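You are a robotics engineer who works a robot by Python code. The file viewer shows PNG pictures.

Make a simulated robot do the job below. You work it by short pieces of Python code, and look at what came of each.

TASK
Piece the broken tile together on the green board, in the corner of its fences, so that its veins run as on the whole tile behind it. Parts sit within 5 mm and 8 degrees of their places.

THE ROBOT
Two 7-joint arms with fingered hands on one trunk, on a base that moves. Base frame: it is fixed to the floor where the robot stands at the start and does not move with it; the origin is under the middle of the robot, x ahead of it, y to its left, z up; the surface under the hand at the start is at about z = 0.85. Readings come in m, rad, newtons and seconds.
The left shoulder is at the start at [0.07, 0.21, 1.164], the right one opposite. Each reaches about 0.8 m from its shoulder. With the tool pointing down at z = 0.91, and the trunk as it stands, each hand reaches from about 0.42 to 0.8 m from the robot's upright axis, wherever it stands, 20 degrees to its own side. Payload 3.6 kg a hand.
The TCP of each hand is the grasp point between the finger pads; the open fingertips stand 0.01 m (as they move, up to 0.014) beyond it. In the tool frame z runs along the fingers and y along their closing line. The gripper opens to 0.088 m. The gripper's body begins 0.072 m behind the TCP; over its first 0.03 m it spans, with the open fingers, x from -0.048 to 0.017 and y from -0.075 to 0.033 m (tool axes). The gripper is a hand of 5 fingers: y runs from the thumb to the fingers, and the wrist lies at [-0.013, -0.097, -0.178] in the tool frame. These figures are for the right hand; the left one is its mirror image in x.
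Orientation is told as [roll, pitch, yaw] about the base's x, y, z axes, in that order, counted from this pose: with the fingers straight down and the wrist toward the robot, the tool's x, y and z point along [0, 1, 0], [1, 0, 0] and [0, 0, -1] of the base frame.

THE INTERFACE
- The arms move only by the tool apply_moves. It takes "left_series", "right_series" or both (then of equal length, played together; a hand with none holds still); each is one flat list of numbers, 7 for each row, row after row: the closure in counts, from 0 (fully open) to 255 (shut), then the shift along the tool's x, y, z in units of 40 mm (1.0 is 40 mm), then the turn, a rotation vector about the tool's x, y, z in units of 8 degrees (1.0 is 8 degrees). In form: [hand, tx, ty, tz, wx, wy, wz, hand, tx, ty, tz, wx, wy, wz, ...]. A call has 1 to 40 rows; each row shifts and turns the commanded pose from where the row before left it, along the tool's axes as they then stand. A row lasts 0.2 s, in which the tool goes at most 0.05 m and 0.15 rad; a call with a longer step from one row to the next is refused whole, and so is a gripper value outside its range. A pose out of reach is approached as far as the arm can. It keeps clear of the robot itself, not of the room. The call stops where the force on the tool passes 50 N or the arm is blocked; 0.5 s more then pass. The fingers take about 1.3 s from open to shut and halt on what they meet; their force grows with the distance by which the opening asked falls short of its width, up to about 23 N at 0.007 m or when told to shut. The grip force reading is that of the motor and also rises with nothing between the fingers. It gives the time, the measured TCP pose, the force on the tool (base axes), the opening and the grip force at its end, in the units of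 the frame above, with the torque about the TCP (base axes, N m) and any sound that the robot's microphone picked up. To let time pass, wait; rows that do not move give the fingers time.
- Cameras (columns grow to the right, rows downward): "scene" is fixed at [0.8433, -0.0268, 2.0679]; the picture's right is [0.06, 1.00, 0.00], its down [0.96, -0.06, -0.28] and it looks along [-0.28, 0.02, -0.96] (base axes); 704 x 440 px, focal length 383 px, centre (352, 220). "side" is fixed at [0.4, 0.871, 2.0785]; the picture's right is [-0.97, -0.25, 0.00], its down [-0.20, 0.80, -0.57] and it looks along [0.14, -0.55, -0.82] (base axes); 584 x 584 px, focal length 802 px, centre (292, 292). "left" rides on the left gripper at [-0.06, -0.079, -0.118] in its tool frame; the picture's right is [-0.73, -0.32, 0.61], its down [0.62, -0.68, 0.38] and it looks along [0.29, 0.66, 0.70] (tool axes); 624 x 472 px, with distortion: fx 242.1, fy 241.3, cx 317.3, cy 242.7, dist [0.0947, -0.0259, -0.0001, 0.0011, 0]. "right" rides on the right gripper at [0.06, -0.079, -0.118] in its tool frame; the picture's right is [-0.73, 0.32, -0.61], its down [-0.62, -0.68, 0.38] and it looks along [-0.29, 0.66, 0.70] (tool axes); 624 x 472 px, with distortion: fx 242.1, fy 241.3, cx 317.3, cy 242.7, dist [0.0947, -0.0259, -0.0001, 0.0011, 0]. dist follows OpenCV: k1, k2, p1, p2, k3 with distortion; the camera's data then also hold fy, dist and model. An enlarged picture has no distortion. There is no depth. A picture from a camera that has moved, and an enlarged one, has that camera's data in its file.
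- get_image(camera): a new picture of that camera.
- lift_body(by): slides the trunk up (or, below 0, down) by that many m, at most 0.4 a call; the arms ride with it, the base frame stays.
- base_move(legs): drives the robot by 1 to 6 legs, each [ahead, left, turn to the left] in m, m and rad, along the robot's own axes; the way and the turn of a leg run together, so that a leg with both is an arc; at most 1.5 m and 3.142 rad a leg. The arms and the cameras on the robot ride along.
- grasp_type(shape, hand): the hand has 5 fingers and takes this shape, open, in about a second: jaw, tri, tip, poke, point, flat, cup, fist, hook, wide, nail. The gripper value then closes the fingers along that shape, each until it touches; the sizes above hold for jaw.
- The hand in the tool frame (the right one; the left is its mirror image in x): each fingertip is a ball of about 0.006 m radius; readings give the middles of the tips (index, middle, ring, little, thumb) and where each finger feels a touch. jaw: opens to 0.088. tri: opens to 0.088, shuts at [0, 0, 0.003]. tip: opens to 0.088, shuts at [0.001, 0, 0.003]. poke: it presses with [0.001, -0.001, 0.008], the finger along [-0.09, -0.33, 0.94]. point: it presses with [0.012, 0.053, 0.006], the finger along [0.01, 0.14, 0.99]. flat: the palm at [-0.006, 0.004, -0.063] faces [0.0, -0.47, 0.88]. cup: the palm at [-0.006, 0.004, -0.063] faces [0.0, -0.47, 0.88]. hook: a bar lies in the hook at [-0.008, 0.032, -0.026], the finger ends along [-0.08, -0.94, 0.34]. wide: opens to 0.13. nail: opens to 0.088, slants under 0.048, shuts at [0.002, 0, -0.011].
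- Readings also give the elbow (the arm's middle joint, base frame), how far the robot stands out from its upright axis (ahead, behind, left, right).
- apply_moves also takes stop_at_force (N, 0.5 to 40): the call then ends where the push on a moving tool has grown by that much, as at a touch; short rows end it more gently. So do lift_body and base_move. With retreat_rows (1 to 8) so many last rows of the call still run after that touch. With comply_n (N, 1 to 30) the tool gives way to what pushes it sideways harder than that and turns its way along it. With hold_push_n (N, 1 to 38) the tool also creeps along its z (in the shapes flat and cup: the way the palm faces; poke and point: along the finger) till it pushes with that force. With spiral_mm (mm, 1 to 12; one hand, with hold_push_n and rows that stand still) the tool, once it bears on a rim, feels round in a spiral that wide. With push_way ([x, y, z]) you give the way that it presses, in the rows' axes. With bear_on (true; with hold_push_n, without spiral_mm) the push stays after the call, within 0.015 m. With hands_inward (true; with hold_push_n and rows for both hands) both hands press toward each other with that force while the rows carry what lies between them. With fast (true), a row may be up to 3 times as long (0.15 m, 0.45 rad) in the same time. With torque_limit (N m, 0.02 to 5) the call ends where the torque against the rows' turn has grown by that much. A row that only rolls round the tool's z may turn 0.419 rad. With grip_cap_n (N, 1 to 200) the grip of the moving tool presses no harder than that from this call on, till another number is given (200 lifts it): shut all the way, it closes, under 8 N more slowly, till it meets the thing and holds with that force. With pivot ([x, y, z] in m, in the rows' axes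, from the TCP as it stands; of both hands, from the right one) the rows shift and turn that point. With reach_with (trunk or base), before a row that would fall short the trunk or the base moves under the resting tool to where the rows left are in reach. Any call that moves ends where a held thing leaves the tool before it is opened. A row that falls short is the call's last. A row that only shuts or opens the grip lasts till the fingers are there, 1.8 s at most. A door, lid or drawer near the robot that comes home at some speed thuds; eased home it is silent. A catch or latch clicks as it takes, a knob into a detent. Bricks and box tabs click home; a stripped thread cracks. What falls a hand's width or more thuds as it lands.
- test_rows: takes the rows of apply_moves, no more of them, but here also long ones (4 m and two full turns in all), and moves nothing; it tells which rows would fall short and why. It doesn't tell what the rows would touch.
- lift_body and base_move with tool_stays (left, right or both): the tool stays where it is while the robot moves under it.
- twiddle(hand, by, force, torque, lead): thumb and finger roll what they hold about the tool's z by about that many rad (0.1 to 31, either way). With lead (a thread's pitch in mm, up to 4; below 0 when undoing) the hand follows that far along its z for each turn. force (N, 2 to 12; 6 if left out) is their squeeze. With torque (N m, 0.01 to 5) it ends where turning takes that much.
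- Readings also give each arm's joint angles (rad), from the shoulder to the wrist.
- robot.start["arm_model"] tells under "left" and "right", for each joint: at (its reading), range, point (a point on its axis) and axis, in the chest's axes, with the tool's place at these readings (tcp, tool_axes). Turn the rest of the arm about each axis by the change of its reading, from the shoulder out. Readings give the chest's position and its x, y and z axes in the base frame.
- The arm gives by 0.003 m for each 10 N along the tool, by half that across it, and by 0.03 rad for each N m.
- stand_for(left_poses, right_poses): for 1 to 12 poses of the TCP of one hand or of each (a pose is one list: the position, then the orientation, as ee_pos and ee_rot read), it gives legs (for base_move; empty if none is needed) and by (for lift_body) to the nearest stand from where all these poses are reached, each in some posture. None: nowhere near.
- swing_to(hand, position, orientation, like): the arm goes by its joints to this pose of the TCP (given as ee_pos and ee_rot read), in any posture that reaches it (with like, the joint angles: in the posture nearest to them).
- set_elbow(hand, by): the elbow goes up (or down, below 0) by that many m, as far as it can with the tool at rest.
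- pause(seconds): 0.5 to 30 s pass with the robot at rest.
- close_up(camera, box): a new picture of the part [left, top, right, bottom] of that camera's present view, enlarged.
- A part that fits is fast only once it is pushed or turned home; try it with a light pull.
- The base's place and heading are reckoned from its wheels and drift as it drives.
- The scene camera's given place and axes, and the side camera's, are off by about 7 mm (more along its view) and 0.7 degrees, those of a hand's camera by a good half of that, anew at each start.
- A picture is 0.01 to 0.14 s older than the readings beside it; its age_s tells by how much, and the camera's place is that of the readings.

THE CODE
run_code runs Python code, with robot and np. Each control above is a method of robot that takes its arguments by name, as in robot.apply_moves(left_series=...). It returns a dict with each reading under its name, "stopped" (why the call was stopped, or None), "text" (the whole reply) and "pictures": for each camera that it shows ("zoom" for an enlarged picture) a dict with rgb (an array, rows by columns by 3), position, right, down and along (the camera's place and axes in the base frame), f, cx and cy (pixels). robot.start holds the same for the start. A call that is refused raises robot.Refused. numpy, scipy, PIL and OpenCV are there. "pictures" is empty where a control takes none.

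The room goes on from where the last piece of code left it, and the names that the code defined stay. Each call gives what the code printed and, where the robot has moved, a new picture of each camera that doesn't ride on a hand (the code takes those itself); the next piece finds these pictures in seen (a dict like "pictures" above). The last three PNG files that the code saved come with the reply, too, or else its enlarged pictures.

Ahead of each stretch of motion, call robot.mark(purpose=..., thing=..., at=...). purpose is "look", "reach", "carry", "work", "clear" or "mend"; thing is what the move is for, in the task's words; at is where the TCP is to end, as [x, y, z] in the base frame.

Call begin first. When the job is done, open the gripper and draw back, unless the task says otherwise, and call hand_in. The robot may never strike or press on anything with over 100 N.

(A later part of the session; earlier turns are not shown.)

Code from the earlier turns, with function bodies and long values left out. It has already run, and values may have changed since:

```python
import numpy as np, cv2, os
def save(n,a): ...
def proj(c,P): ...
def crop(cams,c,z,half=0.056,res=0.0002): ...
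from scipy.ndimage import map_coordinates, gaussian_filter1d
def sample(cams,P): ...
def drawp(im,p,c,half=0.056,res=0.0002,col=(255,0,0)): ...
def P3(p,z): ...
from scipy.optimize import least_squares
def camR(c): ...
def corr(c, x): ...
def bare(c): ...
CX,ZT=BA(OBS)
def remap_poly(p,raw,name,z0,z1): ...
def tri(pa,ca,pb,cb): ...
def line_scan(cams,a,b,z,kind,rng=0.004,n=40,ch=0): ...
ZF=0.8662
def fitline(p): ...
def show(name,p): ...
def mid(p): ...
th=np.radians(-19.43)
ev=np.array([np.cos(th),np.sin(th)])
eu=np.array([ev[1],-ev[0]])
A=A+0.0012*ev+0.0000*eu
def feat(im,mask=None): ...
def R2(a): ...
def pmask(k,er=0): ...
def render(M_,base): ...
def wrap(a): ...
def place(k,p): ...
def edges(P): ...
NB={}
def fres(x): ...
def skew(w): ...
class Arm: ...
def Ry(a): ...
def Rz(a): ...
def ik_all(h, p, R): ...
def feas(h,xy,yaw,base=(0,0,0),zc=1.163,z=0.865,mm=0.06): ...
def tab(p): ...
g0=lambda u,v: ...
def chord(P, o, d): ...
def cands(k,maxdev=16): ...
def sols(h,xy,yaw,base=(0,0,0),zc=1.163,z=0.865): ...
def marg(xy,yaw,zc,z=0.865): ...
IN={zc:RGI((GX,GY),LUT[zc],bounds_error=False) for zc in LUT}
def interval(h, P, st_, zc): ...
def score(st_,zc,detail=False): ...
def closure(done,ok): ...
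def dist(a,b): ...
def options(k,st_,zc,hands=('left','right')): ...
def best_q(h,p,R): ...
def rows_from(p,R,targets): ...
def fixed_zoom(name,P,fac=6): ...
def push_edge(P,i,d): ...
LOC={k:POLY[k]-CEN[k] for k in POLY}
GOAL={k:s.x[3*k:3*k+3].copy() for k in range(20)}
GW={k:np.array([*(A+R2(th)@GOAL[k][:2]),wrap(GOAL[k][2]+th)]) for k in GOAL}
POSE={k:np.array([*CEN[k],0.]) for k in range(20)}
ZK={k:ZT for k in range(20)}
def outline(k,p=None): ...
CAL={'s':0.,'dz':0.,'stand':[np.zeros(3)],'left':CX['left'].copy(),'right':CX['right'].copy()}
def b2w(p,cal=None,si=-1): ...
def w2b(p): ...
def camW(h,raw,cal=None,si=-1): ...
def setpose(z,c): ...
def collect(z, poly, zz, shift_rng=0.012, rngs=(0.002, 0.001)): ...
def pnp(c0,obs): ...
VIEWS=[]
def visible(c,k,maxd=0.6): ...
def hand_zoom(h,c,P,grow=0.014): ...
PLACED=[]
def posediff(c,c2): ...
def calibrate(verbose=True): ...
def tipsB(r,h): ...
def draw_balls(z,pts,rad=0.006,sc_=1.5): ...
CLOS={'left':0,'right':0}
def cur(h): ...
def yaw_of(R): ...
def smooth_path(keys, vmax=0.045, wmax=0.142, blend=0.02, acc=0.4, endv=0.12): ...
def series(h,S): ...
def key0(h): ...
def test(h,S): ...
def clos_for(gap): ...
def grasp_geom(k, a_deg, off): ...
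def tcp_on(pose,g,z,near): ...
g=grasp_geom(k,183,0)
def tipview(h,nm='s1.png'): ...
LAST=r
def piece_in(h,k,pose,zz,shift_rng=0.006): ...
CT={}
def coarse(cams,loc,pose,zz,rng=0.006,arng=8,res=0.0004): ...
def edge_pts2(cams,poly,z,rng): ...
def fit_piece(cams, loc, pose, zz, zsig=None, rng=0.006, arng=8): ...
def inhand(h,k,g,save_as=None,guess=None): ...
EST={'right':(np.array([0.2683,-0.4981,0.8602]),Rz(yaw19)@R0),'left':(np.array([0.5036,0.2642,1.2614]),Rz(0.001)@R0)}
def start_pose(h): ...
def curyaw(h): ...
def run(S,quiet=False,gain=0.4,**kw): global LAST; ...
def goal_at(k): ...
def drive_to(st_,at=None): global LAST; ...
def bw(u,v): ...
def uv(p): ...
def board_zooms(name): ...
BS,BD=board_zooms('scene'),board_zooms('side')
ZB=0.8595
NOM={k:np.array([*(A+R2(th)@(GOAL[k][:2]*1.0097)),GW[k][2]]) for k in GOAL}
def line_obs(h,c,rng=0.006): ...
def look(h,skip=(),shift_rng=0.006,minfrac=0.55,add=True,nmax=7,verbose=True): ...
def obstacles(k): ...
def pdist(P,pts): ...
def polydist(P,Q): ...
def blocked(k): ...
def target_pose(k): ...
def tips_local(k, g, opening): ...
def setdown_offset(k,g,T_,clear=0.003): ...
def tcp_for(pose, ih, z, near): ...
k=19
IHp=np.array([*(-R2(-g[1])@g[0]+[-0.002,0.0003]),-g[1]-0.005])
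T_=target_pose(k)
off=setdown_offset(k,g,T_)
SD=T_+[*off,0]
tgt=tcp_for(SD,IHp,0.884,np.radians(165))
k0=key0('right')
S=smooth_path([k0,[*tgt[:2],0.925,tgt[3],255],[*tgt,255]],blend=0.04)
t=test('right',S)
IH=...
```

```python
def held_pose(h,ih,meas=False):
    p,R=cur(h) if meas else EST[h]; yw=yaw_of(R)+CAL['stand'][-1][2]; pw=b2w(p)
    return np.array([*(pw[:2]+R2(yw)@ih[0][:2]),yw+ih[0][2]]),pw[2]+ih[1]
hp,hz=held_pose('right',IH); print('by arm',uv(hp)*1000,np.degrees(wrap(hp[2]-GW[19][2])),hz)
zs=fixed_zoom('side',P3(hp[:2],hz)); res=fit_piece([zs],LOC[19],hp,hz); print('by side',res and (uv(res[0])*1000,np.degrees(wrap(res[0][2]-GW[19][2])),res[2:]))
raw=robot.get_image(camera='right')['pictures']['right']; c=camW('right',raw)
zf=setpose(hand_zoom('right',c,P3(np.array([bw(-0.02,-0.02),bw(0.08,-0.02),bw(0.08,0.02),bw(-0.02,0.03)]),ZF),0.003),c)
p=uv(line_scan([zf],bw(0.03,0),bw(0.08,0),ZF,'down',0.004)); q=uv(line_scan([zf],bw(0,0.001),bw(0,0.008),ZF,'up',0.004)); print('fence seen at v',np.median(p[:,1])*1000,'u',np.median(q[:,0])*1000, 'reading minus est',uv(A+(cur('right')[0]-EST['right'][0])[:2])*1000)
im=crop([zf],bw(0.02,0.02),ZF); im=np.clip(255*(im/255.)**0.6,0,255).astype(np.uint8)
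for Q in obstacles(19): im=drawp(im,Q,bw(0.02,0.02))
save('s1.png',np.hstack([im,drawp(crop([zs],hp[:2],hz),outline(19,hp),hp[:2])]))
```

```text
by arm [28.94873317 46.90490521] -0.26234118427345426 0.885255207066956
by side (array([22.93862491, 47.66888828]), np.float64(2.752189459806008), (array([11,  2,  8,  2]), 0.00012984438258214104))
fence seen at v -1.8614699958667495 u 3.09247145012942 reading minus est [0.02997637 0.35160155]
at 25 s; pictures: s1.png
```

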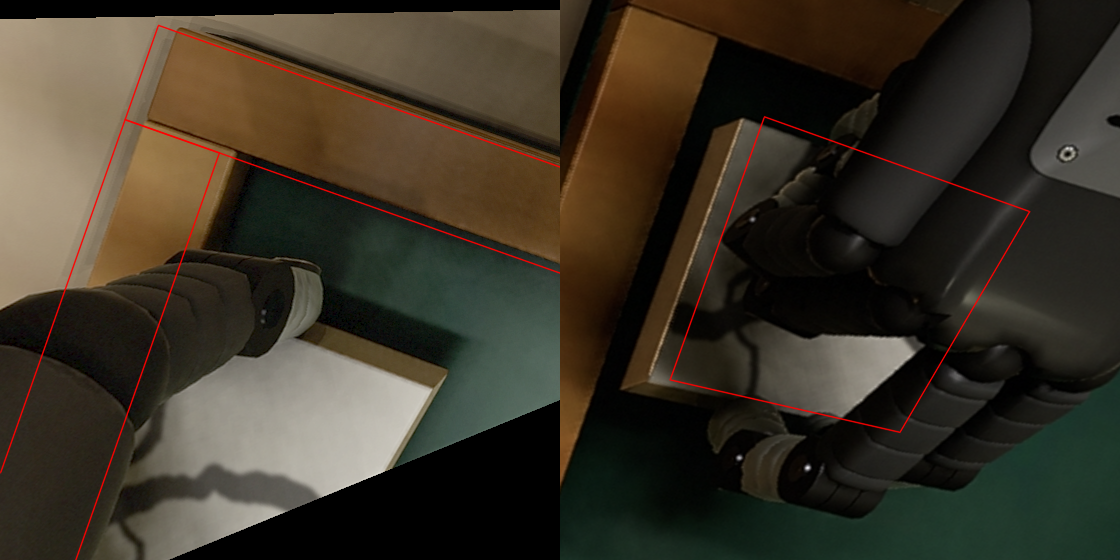

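```python
HANDPOLY=np.array([(630,205),(560,215),(440,172),(385,172),(338,197),(303,232),(312,258),(330,272),(298,305),(268,318),(272,350),(300,360),(345,355),(420,318),(495,400),(515,480),(630,480)],float)
def tiles(h):
    return [robot.close_up(camera=h,box=[x,y,x+240,y+182])['pictures']['zoom'] for x in(0,128,256,384) for y in(0,145,290)]
def landmarks(skip=()):
    Lm=[(bw(0.004,0.2164),bw(0.267,0.2164),ZB,ev,'white'),(bw(0.2705,0.004),bw(0.2705,0.213),ZB,eu,'white'),
        (bw(0.002,0),bw(0.29,0),ZF,-ev,'fence'),(bw(0,0.002),bw(0,0.235),ZF,eu,'fence')]
    for k in POSE:
        if k in skip: continue
        A_,B_,n,L=edges(outline(k))
        for i in range(len(L)):
            if L[i]<0.012 or (k in PLACED and NB.get((k,i)) in PLACED and NB.get((k,i)) not in skip): continue
            Lm.append((A_[i],B_[i],ZK[k],n[i],'piece'))
    Q=[];N=[];Ty=[]
    for a,b,z,n,ty in Lm:
        L=np.linalg.norm(b-a); t=np.arange(0.002,L-0.0015,0.002)/L; q=a+t[:,None]*(b-a)
        if ty!='piece' and PLACED: q=q[np.min([pdist(outline(j),q) for j in PLACED if j not in skip]+[np.ones(len(q))],0)>(0.008 if ty=='fence' else 0.012)]
        Q.append(P3(q,z)); N.append(np.repeat(n[None],len(q),0)); Ty+=[ty]*len(q)
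    return np.concatenate(Q),np.concatenate(N),np.array(Ty)
def edge_score(I,ty):
    I=gaussian_filter1d(np.nan_to_num(I),1.6,axis=1); R_,G_,B_=np.moveaxis(I+10,-1,0); sh=lambda a,k: np.roll(a,k,1)
    if ty=='white':
        s=np.log(R_/np.maximum(sh(R_,14),sh(R_,-14))); green=(sh(G_,14)>1.1*sh(R_,14))&(sh(G_,-14)>1.1*sh(R_,-14))
        return gaussian_filter1d(np.clip(s,0,1.0)*green,3,axis=1)
    if ty=='fence':
        org=(sh(R_,8)>1.4*sh(B_,8))&(sh(R_,8)>1.15*sh(G_,8))&(sh(R_,8)>45)
        return np.clip(-np.gradient(R_,axis=1)/sh(R_,8)*12,0,None)*org
    neutral=(sh(B_,7)>0.76*sh(R_,7))&(sh(R_,7)>0.95*sh(G_,7))&(sh(B_,7)>55)
    out_neutral=(sh(B_,-7)>0.8*sh(R_,-7))&(sh(R_,-7)>0.95*sh(G_,-7))&(sh(B_,-7)>0.4*sh(B_,7))
    return np.clip(-np.gradient(B_,axis=1)/sh(B_,7)*12,0,None)*neutral*~out_neutral
def localize(h,skip=(),held=None,rng=0.006,maxd=0.36,add=True,dbg=None):
    raw=robot.get_image(camera=h)['pictures'][h]; c=camW(h,raw); Zs=tiles(h); Q,N,Ty=landmarks(skip)
    d=Q-c['position']; zz=d@c['along']; ok=(zz>0.03)&(np.hypot(d@c['right'],d@c['down'])<1.55*zz)&(np.linalg.norm(d,axis=1)<maxd)
    px=proj(c,Q); ok&=(px>5).all(1)&(px[:,0]<619)&(px[:,1]<467)
    hp=HANDPOLY.copy()
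    if h=='left': hp[:,0]=634-hp[:,0]
    masks=[hp.astype(np.float32)]
    if held is not None:
        k,ih=held; P=LOC[k]@R2(ih[0][2]).T+ih[0][:2]; ct=corr(CT[h],CAL[h])
        masks.append(cv2.convexHull(proj(ct,np.vstack([P3(P*1.08,ih[1]),P3(P*1.08,ih[1]-0.009)])).astype(np.float32)))
    for m in masks: ok&=np.array([cv2.pointPolygonTest(m,(float(u),float(v)),False)<0 if o else False for (u,v),o in zip(px,ok)])
    Q,N,Ty=Q[ok],N[ok],Ty[ok]; ts=np.arange(-rng*1.42-0.002,rng*1.42+0.002,0.0001)
    I=sample([setpose(z,c) for z in Zs],Q[:,None]+P3(ts[None,:,None]*N[:,None],0)); Sc=np.zeros(I.shape[:2])
    for ty in('white','fence','piece'):
        if (Ty==ty).any(): Sc[Ty==ty]=edge_score(I[Ty==ty],ty)
    Sc[np.isnan(I).any((1,2))]=0; Sc[:,:16]=0; Sc[:,-16:]=0
    Sb=gaussian_filter1d(np.clip(Sc,0,1),4,axis=1); rr=np.linalg.norm(Q-c['position'],axis=1); w=1/np.maximum(rr,0.15)**2
    D=np.array([(a,b) for a in np.arange(-rng,rng+1e-6,0.0003) for b in np.arange(-rng,rng+1e-6,0.0003)])
    idx=np.clip(np.round((D@N.T-ts[0])/0.0001).astype(int),0,len(ts)-1); sc_=(Sb[np.arange(len(Q))[None],idx]*w).sum(1)*(1-0.15*(D**2).sum(1)/rng**2); dl=D[sc_.argmax()]
    pred=N@dl; sig=np.array([0.004]*3+[0.004]*3); x=np.zeros(6)
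    for win in(0.0014,0.0007):
        pts=[];sel=[]
        for j in range(len(Q)):
            m=np.where(np.abs(ts-pred[j])<win)[0]
            if len(m)<3: continue
            i=m[Sc[j,m].argmax()]
            if Sc[j,i]<0.3 or i in(m[0],m[-1]): continue
            ww=np.clip(Sc[j,i-5:i+6]-0.4*Sc[j,i],0,None); pts.append(Q[j]+[*(N[j]*(ww@ts[i-5:i+6])/ww.sum()),0]); sel.append(j)
        if len(sel)<12: print('too few marks'); return None
        ry=(np.array(pts)-c['position'])@camR(c); sg=np.where(Ty[sel]=='fence',0.0005,0.0003)*np.maximum(rr[sel],0.15)/0.15
        def f(x):
            cm=corr(c,x); d=ry@camR(cm).T; t=(Q[sel,2]-cm['position'][2])/d[:,2]; P=cm['position'][:2]+t[:,None]*d[:,:2]
            return np.concatenate([np.einsum('ij,ij->i',P-Q[sel,:2],N[sel])/sg,3*x/sig,[3*(cm['position'][2]-c['position'][2])/0.0012]])
        if not x.any(): x[:3]=np.array([*-dl,0])@camR(c)
        s=least_squares(f,x,loss='soft_l1',x_scale=0.001); x=s.x; c2=corr(c,x)
        d=((Q-c2['position'])@camR(c2))@camR(c).T; Pq=c['position']+d*((Q[:,2]-c['position'][2])/d[:,2])[:,None]; pred=np.einsum('ij,ij->i',(Pq-Q)[:,:2],N)
    J=s.jac; cov=np.linalg.inv(J.T@J)*9; Jd=J[:-7]; covd=np.linalg.inv(Jd.T@Jd/9+np.eye(6)/0.05**2)
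    # the TCP by sight
    ct=corr(CT[h],CAL[h]); Rw=camR(c2)@camR(ct).T; pw=c2['position']-Rw@ct['position']*(1+CAL['s'])
    tcpc=-ct['position']@camR(ct); Jt=camR(c2)@np.hstack([np.eye(3),-skew(tcpc)]); Cb=np.stack([eu,-ev])@(Jt@cov@Jt.T)[:2,:2]@np.stack([eu,-ev]).T
    e=pw-b2w(EST[h][0]); yw=np.arctan2(Rw[1,0],Rw[0,0]); ey=wrap(yw-CAL['stand'][-1][2]-yaw_of(EST[h][1]))
    print('marks',{t:int((Ty[sel]==t).sum()) for t in('white','fence','piece')},'of',len(Q),'rms',np.sqrt(np.mean(f(x)[:-7]**2)).round(2),'TCP seen minus est: uv',(uv(A+e[:2])*1000).round(1),'z',round(e[2]*1000,1),'deg',np.degrees(ey).round(2),'sd',(np.sqrt(np.diag(Cb))*1000).round(1))
    if add: VIEWS.append(dict(h=h,raw=bare(raw),cam=bare(c2),cov=covd,si=len(CAL['stand'])-1))
    if dbg:
        im=cv2.resize(np.clip(255*(raw['rgb']/255.)**0.7,0,255).astype(np.uint8),None,fx=2,fy=2)
        for j,q in enumerate(proj(c2,Q)*2): cv2.circle(im,(int(q[0]),int(q[1])),1,(0,255,0) if j in sel else(255,0,0),-1)
        save(dbg,im)
    return dict(p=pw,yaw=yw,e=e,ey=ey,cam=c2,sd=np.sqrt(np.diag(Cb)),zooms=Zs)
Lz=localize('right',skip=[19],held=(19,IH),dbg='s1.png'); calibrate()
```

```text
marks {'white': 0, 'fence': 77, 'piece': 123} of 339 rms 0.25 TCP seen minus est: uv [-3.8  1.9] z -0.9 deg -0.1 sd [0.7 0.3]
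scale -0.0062(0.0014) dz 0.0016(0.0020) stand [-2.   0.8 -3.6] [0.5 0.6 1.9]
L [-1.   1.7 -2.5  1.7  3.1  0.3] [1.5 1.1 1.5 1.6 1.6 1.6]
R [ 2.8  4.5  1.1 -5.1 -8.7 -4. ] [1.3 0.9 1.4 1.3 1.1 1.4]
res [0.4, 0.4, 0.7, 0.8, 0.5, 0.5, 0.5, 0.3]
at 25 s; pictures: s1.png
```

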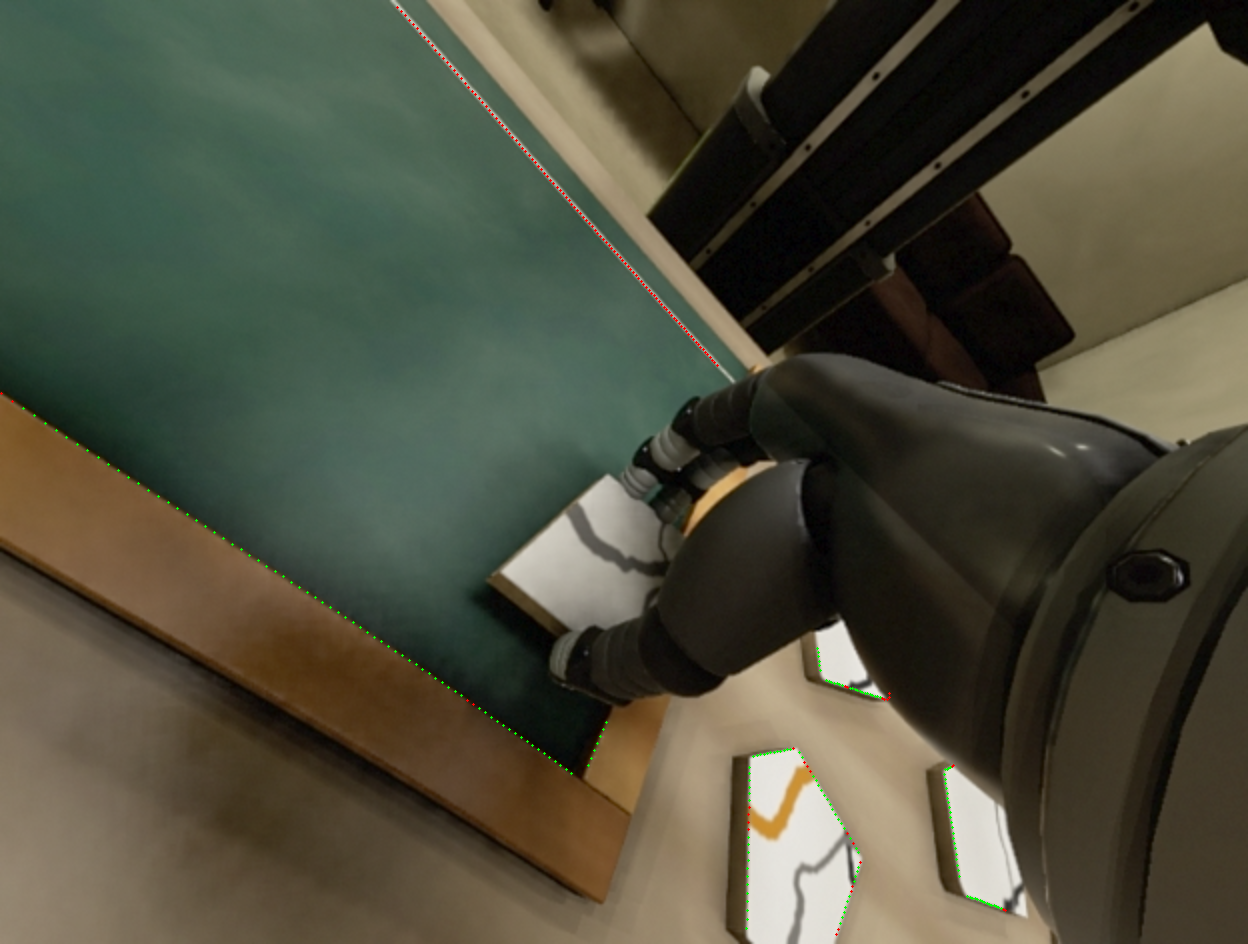

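```python
_es=edge_score
def edge_score(I,ty):
    if ty!='white': return _es(I,ty)
    I=gaussian_filter1d(np.nan_to_num(I),1.6,axis=1); R_,G_,B_=np.moveaxis(I+10,-1,0); sh=lambda a,k: np.roll(a,k,1)
    s=np.log(R_/np.maximum(sh(R_,20),sh(R_,-20))); green=(sh(G_,24)>1.03*sh(R_,24))&(sh(G_,-24)>1.03*sh(R_,-24))
    return gaussian_filter1d(np.clip(s,0,None)*green,2,axis=1)
VIEWS.pop(); Lz=localize('right',skip=[19],held=(19,IH)); calibrate()
IH=inhand('right',19,g); Lz=localize('right',skip=[19],held=(19,IH),add=False)
def adopt(h,Lz,wz=0.0):
    # take the place seen as the hand's place
    p,R=EST[h]; e=Lz['e']@Rz(CAL['stand'][-1][2]); EST[h]=(p+e*[1,1,wz],Rz(Lz['ey']*0.7)@R)
adopt('right',Lz)
ZTAB=0.8497
def lower(h,xyyaw,z_contact,clos,F=2.0,over=0.003,fast=0.005):
    p0=EST[h][0]; y0=curyaw(h); z1=z_contact+0.003; n=max(1,int(np.ceil((p0[2]-z1)/fast))); S=[]
    for i in range(1,n+1):
        t=min(1,i/max(1,n-1.5)); S.append([*(p0[:2]+(np.array(xyyaw[:2])-p0[:2])*t),p0[2]+(z1-p0[2])*i/n,y0+(xyyaw[2]-y0)*t,clos])
    S+=[[xyyaw[0],xyyaw[1],z,xyyaw[2],clos] for z in np.arange(z1-0.0012,z_contact-over-0.0006,-0.0012)]
    return run({h:np.array(S)},stop_at_force=F)
tgt=tcp_for(SD,IH[0],0,curyaw('right')); print(tgt,EST['right'][0])
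p0=EST['right'][0]; c=255
S=[[*(p0[:2]+(np.array(tgt[:2])-p0[:2])*t),z,tgt[3],c] for t,z in((0.6,0.882),(1,0.879),(1,0.8745),(1,0.8705))]+[[tgt[0],tgt[1],z,tgt[3],c] for z in np.arange(0.8693,0.863,-0.0012)]
r=run({'right':np.array(S)},stop_at_force=2.0); print(r.get('right_touch'),r['right_fingertips'])
IH2=inhand('right',19,g,'s1.png'); Lz=localize('right',skip=[19],held=(19,IH)); 
P_=Lz['p'][:2]+R2(Lz['yaw'])@IH2[0][:2]; print('shard at',uv(P_)*1000,'wanted',uv(SD)*1000,'top z',Lz['p'][2]+IH2[1],ZB+0.009)
```

```text
marks {'white': 108, 'fence': 75, 'piece': 131} of 340 rms 0.25 TCP seen minus est: uv [-1.3  0.3] z -1.1 deg -0.06 sd [0.6 0.2]
scale -0.0062(0.0014) dz 0.0015(0.0020) stand [-2.1  0.9 -3.5] [0.5 0.6 1.9]
L [-1.   1.6 -2.5  1.8  3.1  0.4] [1.5 1.1 1.5 1.6 1.6 1.6]
R [ 2.8  4.5  1.2 -5.4 -8.7 -4.1] [1.3 0.9 1.4 1.2 1.1 1.3]
res [0.4, 0.4, 0.7, 0.8, 0.4, 0.5, 0.5, 0.4]
in hand: off mm [-1.  -1.8] deg -0.5 top z -0.3 [13  0 24 48] rms 0.13
marks {'white': 49, 'fence': 73, 'piece': 130} of 341 rms 0.45 TCP seen minus est: uv [-0.7  0. ] z -0.7 deg -0.05 sd [0.6 0.2]
[np.float64(0.6477895938886024), np.float64(0.035138622079837485), 0, np.float64(2.8675236027143076)] [0.6458284  0.03959332 0.88416   ]
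right n 10 t 26.9 stop stopped in row 8 (right hand): the force on the tool changed by as much as was asked; the  pos [0.6479 0.0321 0.8674] err [ 0.1 -3.   4.1] rot [-0.004  0.002  0.   ] F [-0.4, -0.1, -0.7] gap 0.0474 grip 7.3
[[0.0075, 0.0246, 0.0042], [-0.0075, 0.025, 0.0028], None, None, [0.0004, -0.0278, 0.0029]] [[0.0067, 0.0279, 0.0047], [-0.0067, 0.029, 0.0035], [-0.0215, -0.0039, -0.0554], [-0.031, -0.0046, -0.0591], [0.0015, -0.0322, 0.0027]]
in hand: off mm [-1.3 -1.7] deg -1.2 top z -0.6 [ 7  0 24 45] rms 0.07
marks {'white': 0, 'fence': 73, 'piece': 52} of 256 rms 0.21 TCP seen minus est: uv [-1.8  0.6] z -1.4 deg 0.11 sd [1.3 0.6]
shard at [30.22079349 44.76128286] wanted [29.09190973 45.48095478] top z 0.8669506619353893 0.8685
at 27 s; pictures: scene, side, s1.png
```

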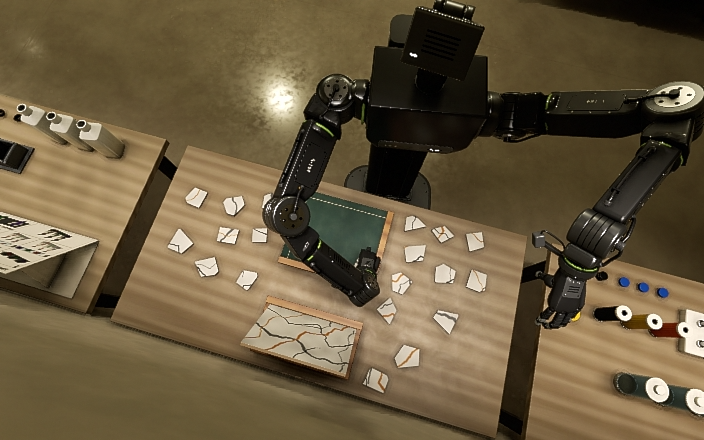

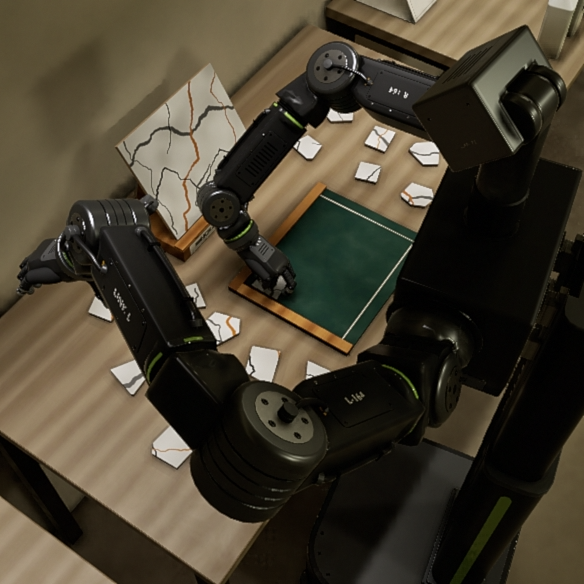

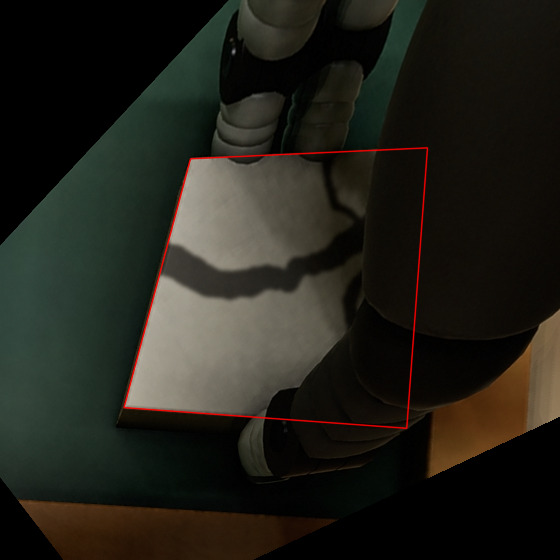

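```python
VIEWS.pop()
def edge_score(I,ty):
    if ty!='white': return _es(I,ty)
    I=gaussian_filter1d(np.nan_to_num(I),3,axis=1); R_,G_,B_=np.moveaxis(I+10,-1,0); sh=lambda a,k: np.roll(a,k,1)
    Rs=gaussian_filter1d(R_,5,axis=1); bg=np.median(R_,axis=1,keepdims=True); green=np.median(G_,axis=1,keepdims=True)>1.05*bg
    s=np.clip(Rs/bg-1.25,0,None)*green
    return s/np.maximum(s.max(1,keepdims=True),0.6)
POSE[19]=np.array([*P_,Lz['yaw']+IH2[0][2]]); ZK[19]=ZB+0.009
robot.mark(purpose='work',thing='corner shard of the broken tile: slide it into the corner of the fences',at=goal_at(19))
p0=EST['right'][0].copy(); y0=curyaw('right'); co=clos_for(g[2]+0.006); cn=clos_for(0.016)
r=run({'right':np.array([[*p0,y0,co]])},gain=0); print(r['right_fingertips'])
S=[[*p0[:2],p0[2]+dz,y0,c] for dz,c in((0.007,co),(0.0125,co),(0.0135,co),(0.0135,(co+cn)/2),(0.013,cn),(0.0125,cn),(0.012,cn),(0.0115,cn))]
r=run({'right':np.array(S)},gain=0); print(r['right_fingertips'],r.get('right_touch'))
tipview('right')
```

```text
right n 1 t 27.7 stop  pos [0.6479 0.0319 0.8671] err [ 0.  -0.2 -0.3] rot [ 0.004  0.003 -0.001] F [-0.2, -0.7, 0.0] gap 0.0535 grip 0.1
[[0.0069, 0.0313, 0.0034], [-0.0078, 0.0319, 0.0032], [-0.0215, -0.0039, -0.0554], [-0.031, -0.0046, -0.0591], [0.0006, -0.0346, 0.0029]]
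right n 8 t 31.0 stop  pos [0.6477 0.0324 0.8805] err [-0.2  0.3  1.6] rot [ 0.003  0.004 -0.001] F [0.6, 0.7, 0.0] gap 0.0152 grip 0.0
[[0.0069, 0.0128, 0.003], [-0.0064, 0.0143, 0.0036], [-0.0208, -0.0067, -0.0474], [-0.0315, -0.0076, -0.0522], [0.0002, -0.0137, 0.0015]] None
at 31 s; pictures: scene, side, s1.png
```

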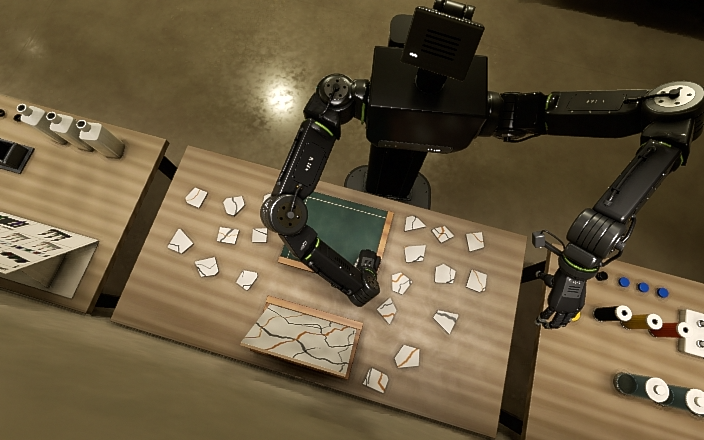

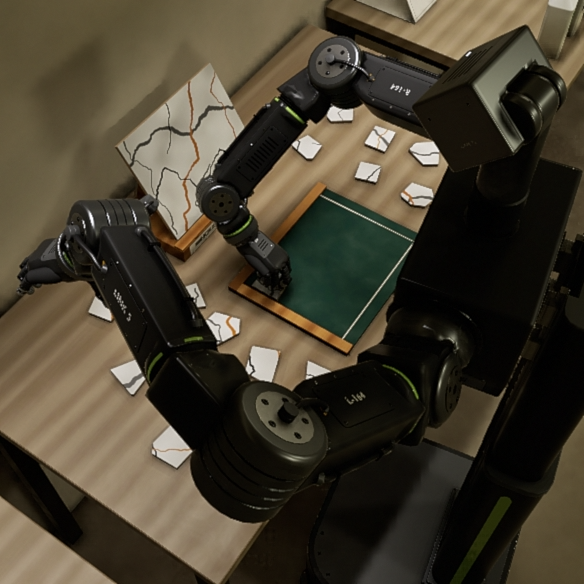

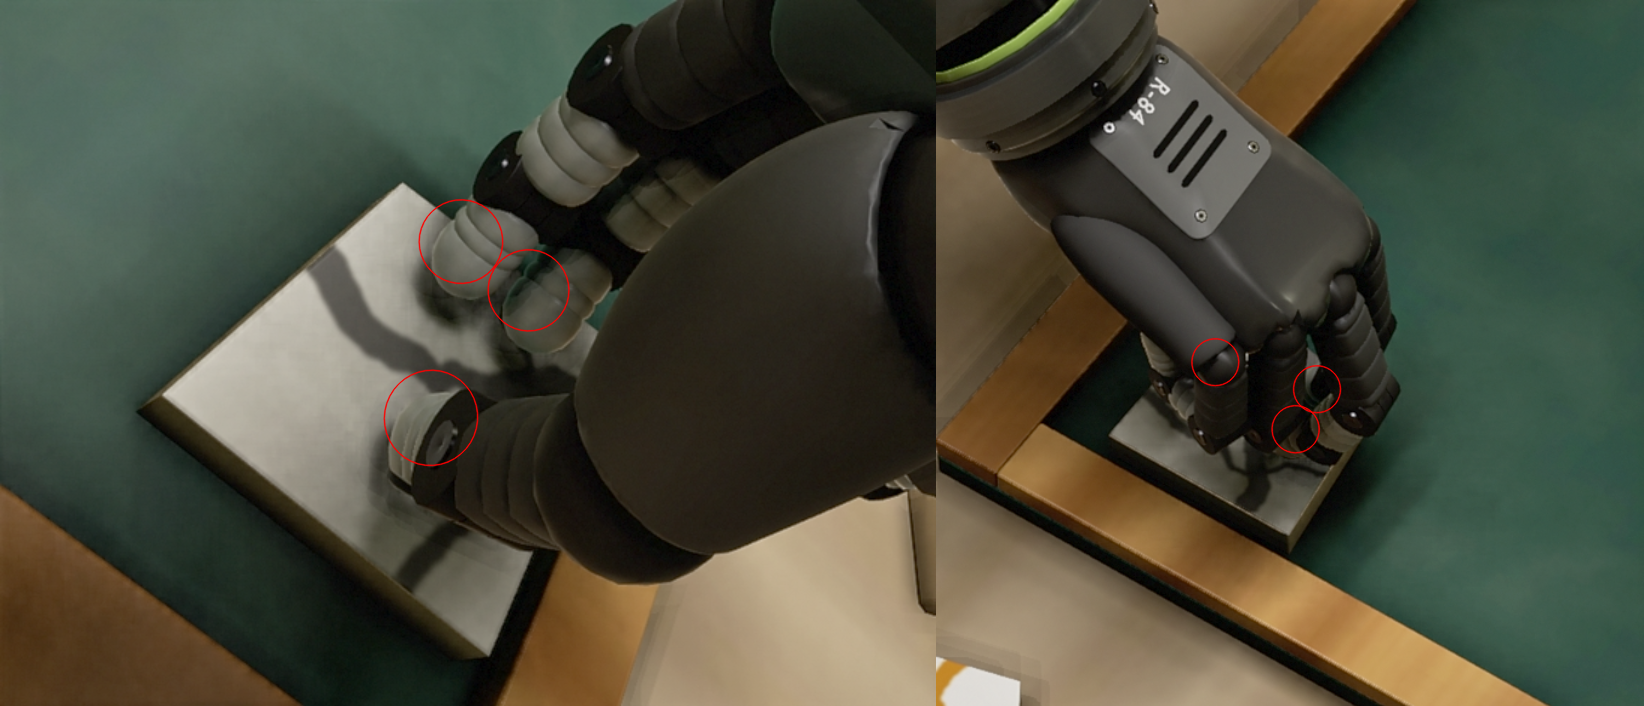

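```python
def see_piece(h,k,cam,zooms=None,pose=None,rng=0.005,arng=8):
    pose=POSE[k] if pose is None else pose
    z=setpose(hand_zoom(h,cam,P3(outline(k,pose),ZK[k])),cam); res=fit_piece([z],LOC[k],pose,ZK[k],None,rng,arng)
    return res,z
def rep(k,p,ref=None):
    ref=NOM[k] if ref is None else ref
    return 'du %.1f dv %.1f deg %.1f'%(*((uv(p)-uv(ref))*1000),np.degrees(wrap(p[2]-ref[2])))
Lz=localize('right',skip=[19],held=(19,(IH2[0],-0.012)),add=False,dbg='s2.png')
res,z=see_piece('right',19,Lz['cam']); print(rep(19,res[0],T_),res[2:]); POSE[19]=res[0]
r=run({'right':np.array([[*EST['right'][0],y0,cn]]*4)},gain=0,hold_push_n=3.0); print('\n'.join(l for l in r['text'].split('\n') if not l.startswith('left')))
```

```text
marks {'white': 105, 'fence': 79, 'piece': 120} of 329 rms 0.26 TCP seen minus est: uv [-2.2  0.2] z -0.2 deg 0.1 sd [0.7 0.2]
du 5.3 dv 18.1 deg -0.3 (array([ 9, 14, 37, 44]), 8.766116819946794e-05)
right n 4 t 32.1 stop  pos [0.6479 0.0337 0.8783] err [ 0.   1.6 -0.6] rot [ 0.005  0.004 -0.001] F [-0.1, -0.9, 2.2] gap 0.0158 grip 0.1
time_s: 32.1
right_ee_pos: [0.6479, 0.0337, 0.8783]
right_ee_rot: [-0.004, -0.005, 2.867]
right_ft_force: [-0.1, -0.9, 2.2]
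right_mean force: [0.23, 0.06, 0.37]
right_ft_torque: [0.02, 0.0, 0.01]
right_finger_gap: 0.0158
right_gripper_force: 0.1
right_shape: tri
right_fingertips: [[0.0062, 0.0138, 0.0037], [-0.0064, 0.0143, 0.0036], [-0.0208, -0.0067, -0.0474], [-0.0315, -0.0076, -0.0522], [0.0002, -0.0137, 0.0015]]
right_touch: [-, [-0.0115, 0.0126, 0.0103], -, -, [0.0031, -0.0172, 0.01]]
right_joint angles: [1.492, 0.384, -2.11, 1.454, 2.182, -1.314, -2.201]
right_elbow: [0.5679, -0.1598, 1.2159]
right joints allow a turn about the tool's z of: [1.571, -1.396]
trunk travel left (down, up): [-0.788, 0.152]
robot x, y, heading: [0.266, 0.2009, -0.165]
stands out: [0.567, 0.267, 0.517, 0.378]
chest position: [0.2671, 0.1972, 1.2511]
chest axes: [[0.9865, -0.1639, -0.0026], [0.1639, 0.9865, -0.0008], [0.0027, 0.0003, 1.0]]
at 32 s; pictures: scene, side, s2.png
```

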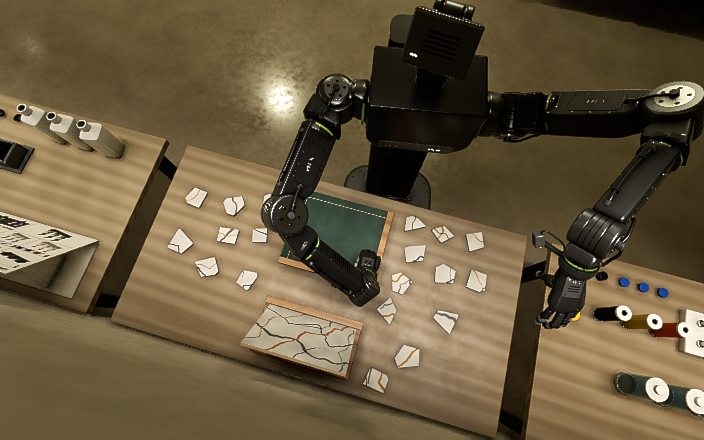

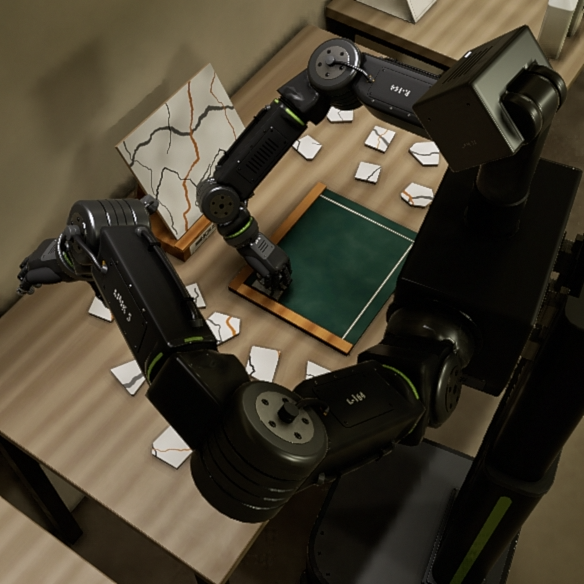

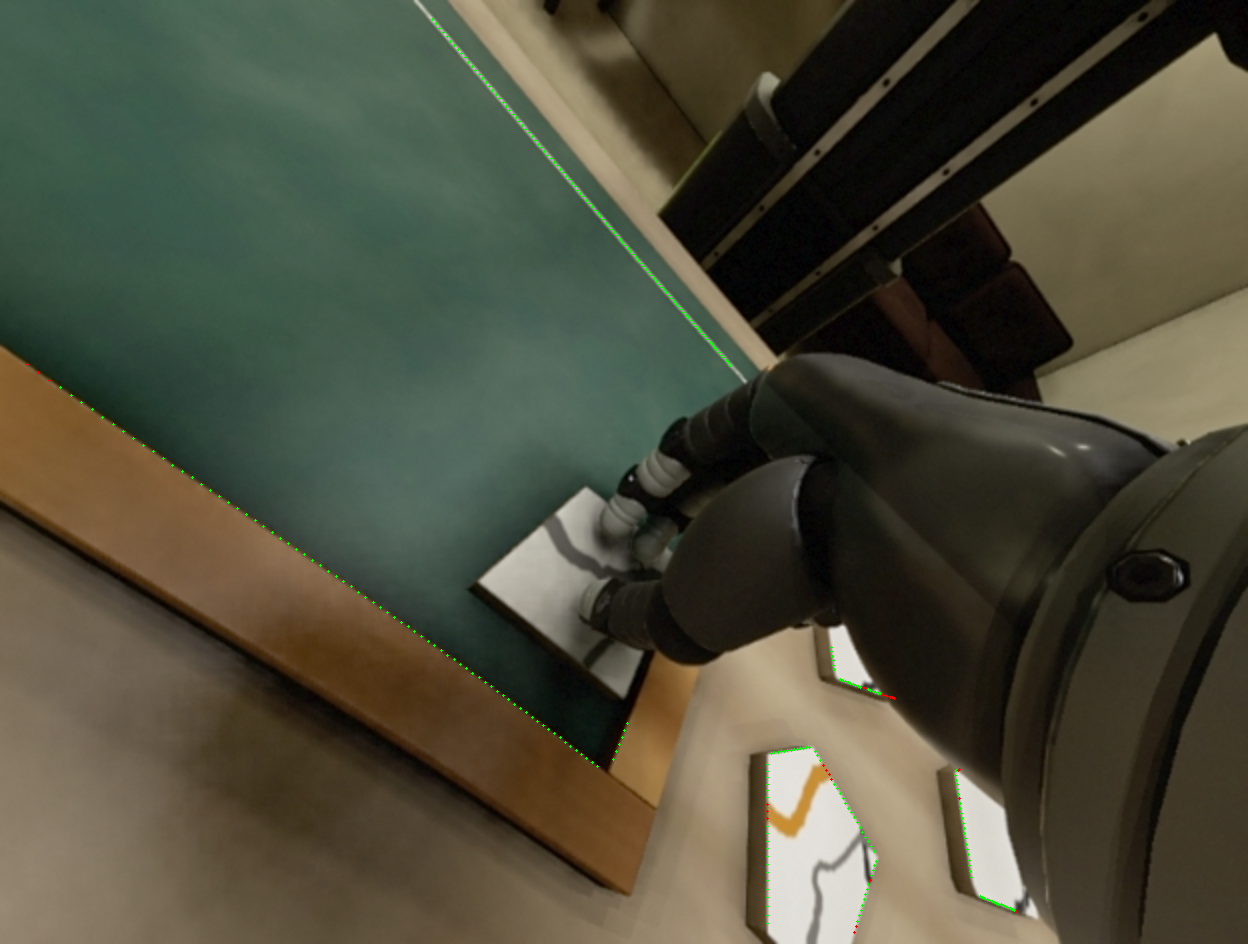

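```python
def overshoot(k,amt=0.0015):
    B_=[b for b in blocked(k) if b[3]>0.02]; Bn=np.array([b[2] for b in B_])
    o=np.linalg.lstsq(np.vstack([Bn,0.3*np.eye(2)]),np.concatenate([np.full(len(Bn),amt),[0,0]]),rcond=None)[0]
    return o*min(1,1.6*amt/np.linalg.norm(o))
def drag(h,k,T_,amt=0.0015,pre=0,F=3.0,step=0.003):
    d=T_[:2]-POSE[k][:2]+overshoot(k,amt); dth=wrap(T_[2]-POSE[k][2]); db=d@R2(CAL['stand'][-1][2])/(1+CAL['s'])
    p0=EST[h][0].copy(); y0=curyaw(h); L=np.linalg.norm(d); n=max(3,int(np.ceil(L/step))+1); t=np.arange(1,n+1)/n; s_=0.5*t+0.5*(0.5-0.5*np.cos(np.pi*t))
    S=[[*p0,y0,CLOS[h]]]*pre+[[*(p0[:2]+db*a),p0[2],y0+dth*min(1,1.5*a),CLOS[h]] for a in s_]
    r=run({h:np.array(S)},gain=0,hold_push_n=F); return r
r=drag('right',19,T_,pre=1); print(r.get('right_touch'))
Lz=localize('right',skip=[19],held=(19,(IH2[0],-0.01)),add=False)
res,z=see_piece('right',19,Lz['cam'],pose=T_,rng=0.012); print(rep(19,res[0],T_),res[2:]); tipview('right')
```

```text
right n 9 t 34.4 stop  pos [0.6668 0.0343 0.8766] err [-1.8  2.3 -1.7] rot [ 0.003  0.    -0.   ] F [-0.9, -0.3, 3.6] gap 0.0171 grip 0.1
[[0.0085, 0.0144, 0.0099], [-0.0104, 0.012, 0.0099], None, None, None]
marks {'white': 107, 'fence': 55, 'piece': 105} of 287 rms 0.17 TCP seen minus est: uv [-2.9  1.1] z -1.5 deg 0.18 sd [0.7 0.3]
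du 6.4 dv 10.6 deg -0.3 (array([ 0,  0,  0, 38]), 1.414366316382792e-05)
at 34 s; pictures: scene, side, s1.png
```

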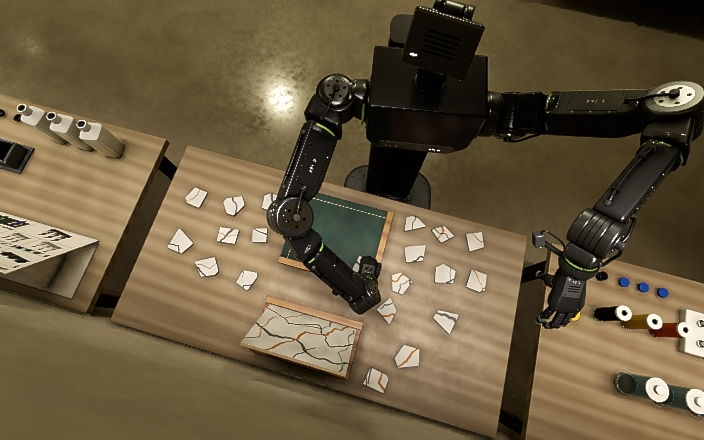

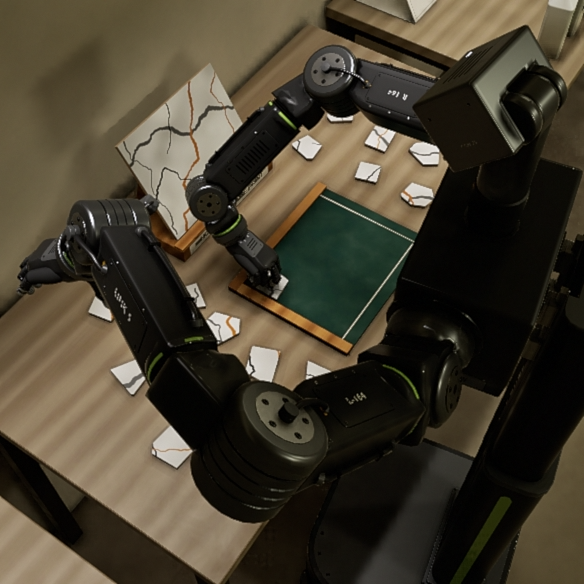

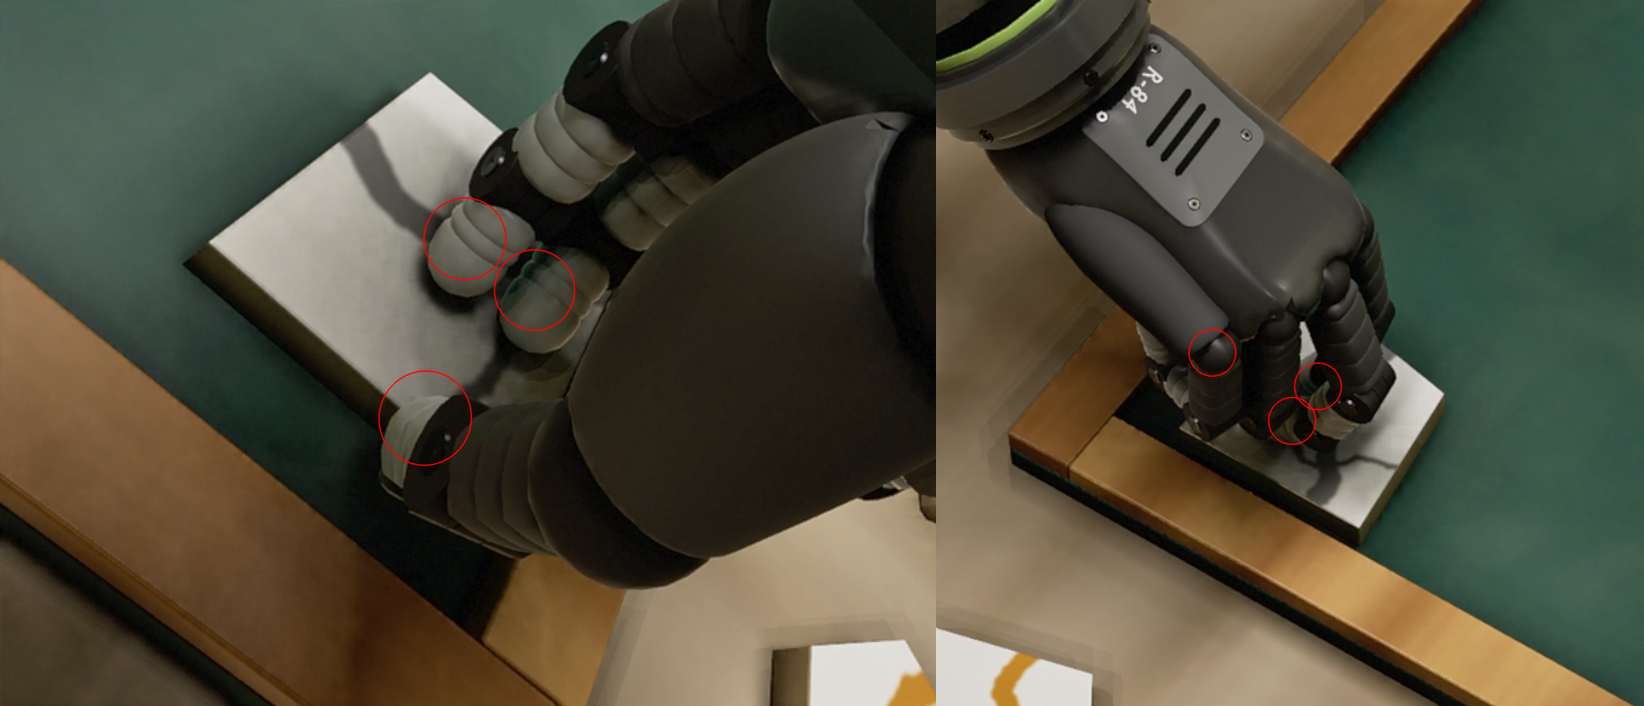

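```python
res,z=see_piece('right',19,Lz['cam'],rng=0.005); print(rep(19,res[0],T_),res[2:]); POSE[19]=res[0]
def cross2(a,b): return a[0]*b[1]-a[1]*b[0]
def yaw_range(h,pw):
    x,y,hd=LAST['robot x, y, heading']; r=(w2b([*pw,ZT])[:2]-np.array(LAST['chest position'][:2]))@R2(hd)
    v=-IN[1.25](r*[1,-1])[0][::-1] if h=='left' else IN[1.25](r)[0]
    return np.radians(v)+hd
def plan_fork(h,k,T_,d,y_now,verbose=True):
    P=outline(k,T_); A_,B_,n,L=edges(P); c=T_[:2]; d=d/np.linalg.norm(d); O=[Q for Q in obstacles(k) if polydist(P,Q)<0.03]
    bl=[b[0] for b in blocked(k)]; free=[i for i in range(len(L)) if i not in bl and L[i]>0.013]; best=[]; ps=CAL['stand'][-1][2]
    Bn=[b[2] for b in blocked(k) if b[3]>0.02]
    for it in free:
        for jf in free:
            if it==jf or abs(cross2(n[it],n[jf]))<0.45: continue
            al,be=np.linalg.solve(-np.stack([n[it],n[jf]],1),d)
            if min(al,be)<-0.12: continue
            cover=sum(max(0,-np.linalg.solve(-np.stack([n[it],n[jf]],1),b).min()) for b in Bn)
            for lt in np.arange(0.006,L[it]-0.0055,0.002):
                for lf in np.arange(0.006,L[jf]-0.0055,0.002):
                    pt=A_[it]+(B_[it]-A_[it])*lt/L[it]; pf=A_[jf]+(B_[jf]-A_[jf])*lf/L[jf]
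                    tt,tf=cross2(pt-c,-n[it]),cross2(pf-c,-n[jf]); tq=al*tt+be*tf
                    if abs(tq)>0.008: continue
                    bt=pt+0.006*n[it]; bf=pf+0.006*n[jf]; D=np.linalg.norm(bf-bt)
                    if D<0.028 or D>0.078: continue
                    for sg in(1,-1):
                        yw=np.arctan2(*(bf-bt)[::-1])+sg*np.arcsin(0.0072/D); e=np.array([np.cos(yw),np.sin(yw)]); span=np.sqrt(D*D-0.0072**2); m=bt+e*span; b2=2*m-bf
                        if (b2-bf)@n[jf]<0: continue
                        clr=min(pdist(Q,np.array([bt,bf,b2])).min() for Q in O)-0.0075
                        if clr<0.002: continue
                        tcp=bt+e*span/2; lo,hi=yaw_range(h,tcp); yb=y_now+wrap(yw-ps-y_now)
                        mg=min(yb-lo,hi-yb) if np.isfinite(lo) else -0.3
                        cost=abs(tq)/0.002+(abs(tt)+abs(tf))/0.008+abs(yb-y_now)*1.5+max(0,0.25-mg)*12+max(0,0.25-min(al,be))*4+cover*2+max(0,0.009-min(lt,L[it]-lt,lf,L[jf]-lf))/0.003+max(0,0.005-clr)/0.003
                        best.append((cost,it,jf,tcp,yw,span-0.012,al,be,tq,clr,mg,yb))
    best.sort(key=lambda b:b[0]); b=best[0]; it,jf=b[1:3]
    if verbose: print('fork thumb on',NB.get((k,it)),'fingers on',NB.get((k,jf)),'turn %.0f gap %.1f weights %.2f %.2f tq %.1f clr %.1f margin %.0f cost %.1f'%(np.degrees(b[11]-y_now),b[5]*1000,b[6],b[7],b[8]*1000,b[9]*1000,np.degrees(b[10]),b[0]))
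    back=np.linalg.solve(np.stack([n[it],n[jf]]),[1,1.])
    return dict(g=((b[3]-c)@R2(T_[2]),b[4]-T_[2]),gap=b[5],back=back@R2(T_[2]),yb=b[11],nt=n[it]@R2(T_[2]),nf=n[jf]@R2(T_[2]))
FK=plan_fork('right',19,T_,T_[:2]-POSE[19][:2],curyaw('right'))
def fork_tcp(pose,FK,stand,z): return tcp_on(pose,(FK['g'][0]+FK['back']*stand,FK['g'][1]),z,FK['yb'])
adopt('right',Lz); ZC=0.8674
def to_fork(h,k,FK,zc,up=0.014,stand=0.0045,low=0.0018):
    k0=key0(h); t=fork_tcp(POSE[k],FK,stand,zc+up); c=clos_for(FK['gap'])
    mid=[*((np.array(k0[:2])+t[:2])/2),zc+up+0.002,(k0[3]+t[3])/2,c]
    return smooth_path([k0,[*k0[:2],zc+up,k0[3],k0[4]],mid,[*t,c],[*t[:2],zc+low,t[3],c]],vmax=0.012,blend=[0.003,0.01,0.004],acc=0.5,endv=0.2)
S=to_fork('right',19,FK,ZC); print(np.round(S,4)); print(test('right',S))
```

```text
du 5.0 dv 17.6 deg -0.4 (array([15,  0, 34, 45]), 7.621747829765718e-05)
fork thumb on 17 fingers on 12 turn -39 gap 24.4 weights 0.17 0.94 tq 0.2 clr 22.3 margin 66 cost 2.2
[[6.677000e-01 3.480000e-02 8.809000e-01 2.864300e+00 2.078545e+02]
 [6.590000e-01 3.220000e-02 8.822000e-01 2.745700e+00 1.993697e+02]
 [6.489000e-01 2.920000e-02 8.829000e-01 2.607800e+00 1.899664e+02]
 [6.388000e-01 2.610000e-02 8.829000e-01 2.469900e+00 1.848678e+02]
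 [6.287000e-01 2.310000e-02 8.822000e-01 2.332000e+00 1.842839e+02]
 [6.195000e-01 2.030000e-02 8.804000e-01 2.207200e+00 1.842839e+02]
 [6.186000e-01 2.010000e-02 8.732000e-01 2.194700e+00 1.842839e+02]
 [6.186000e-01 2.010000e-02 8.692000e-01 2.194700e+00 1.842839e+02]]
every row is in reach
at 34 s; pictures: scene, side, 308_zoom.png
```

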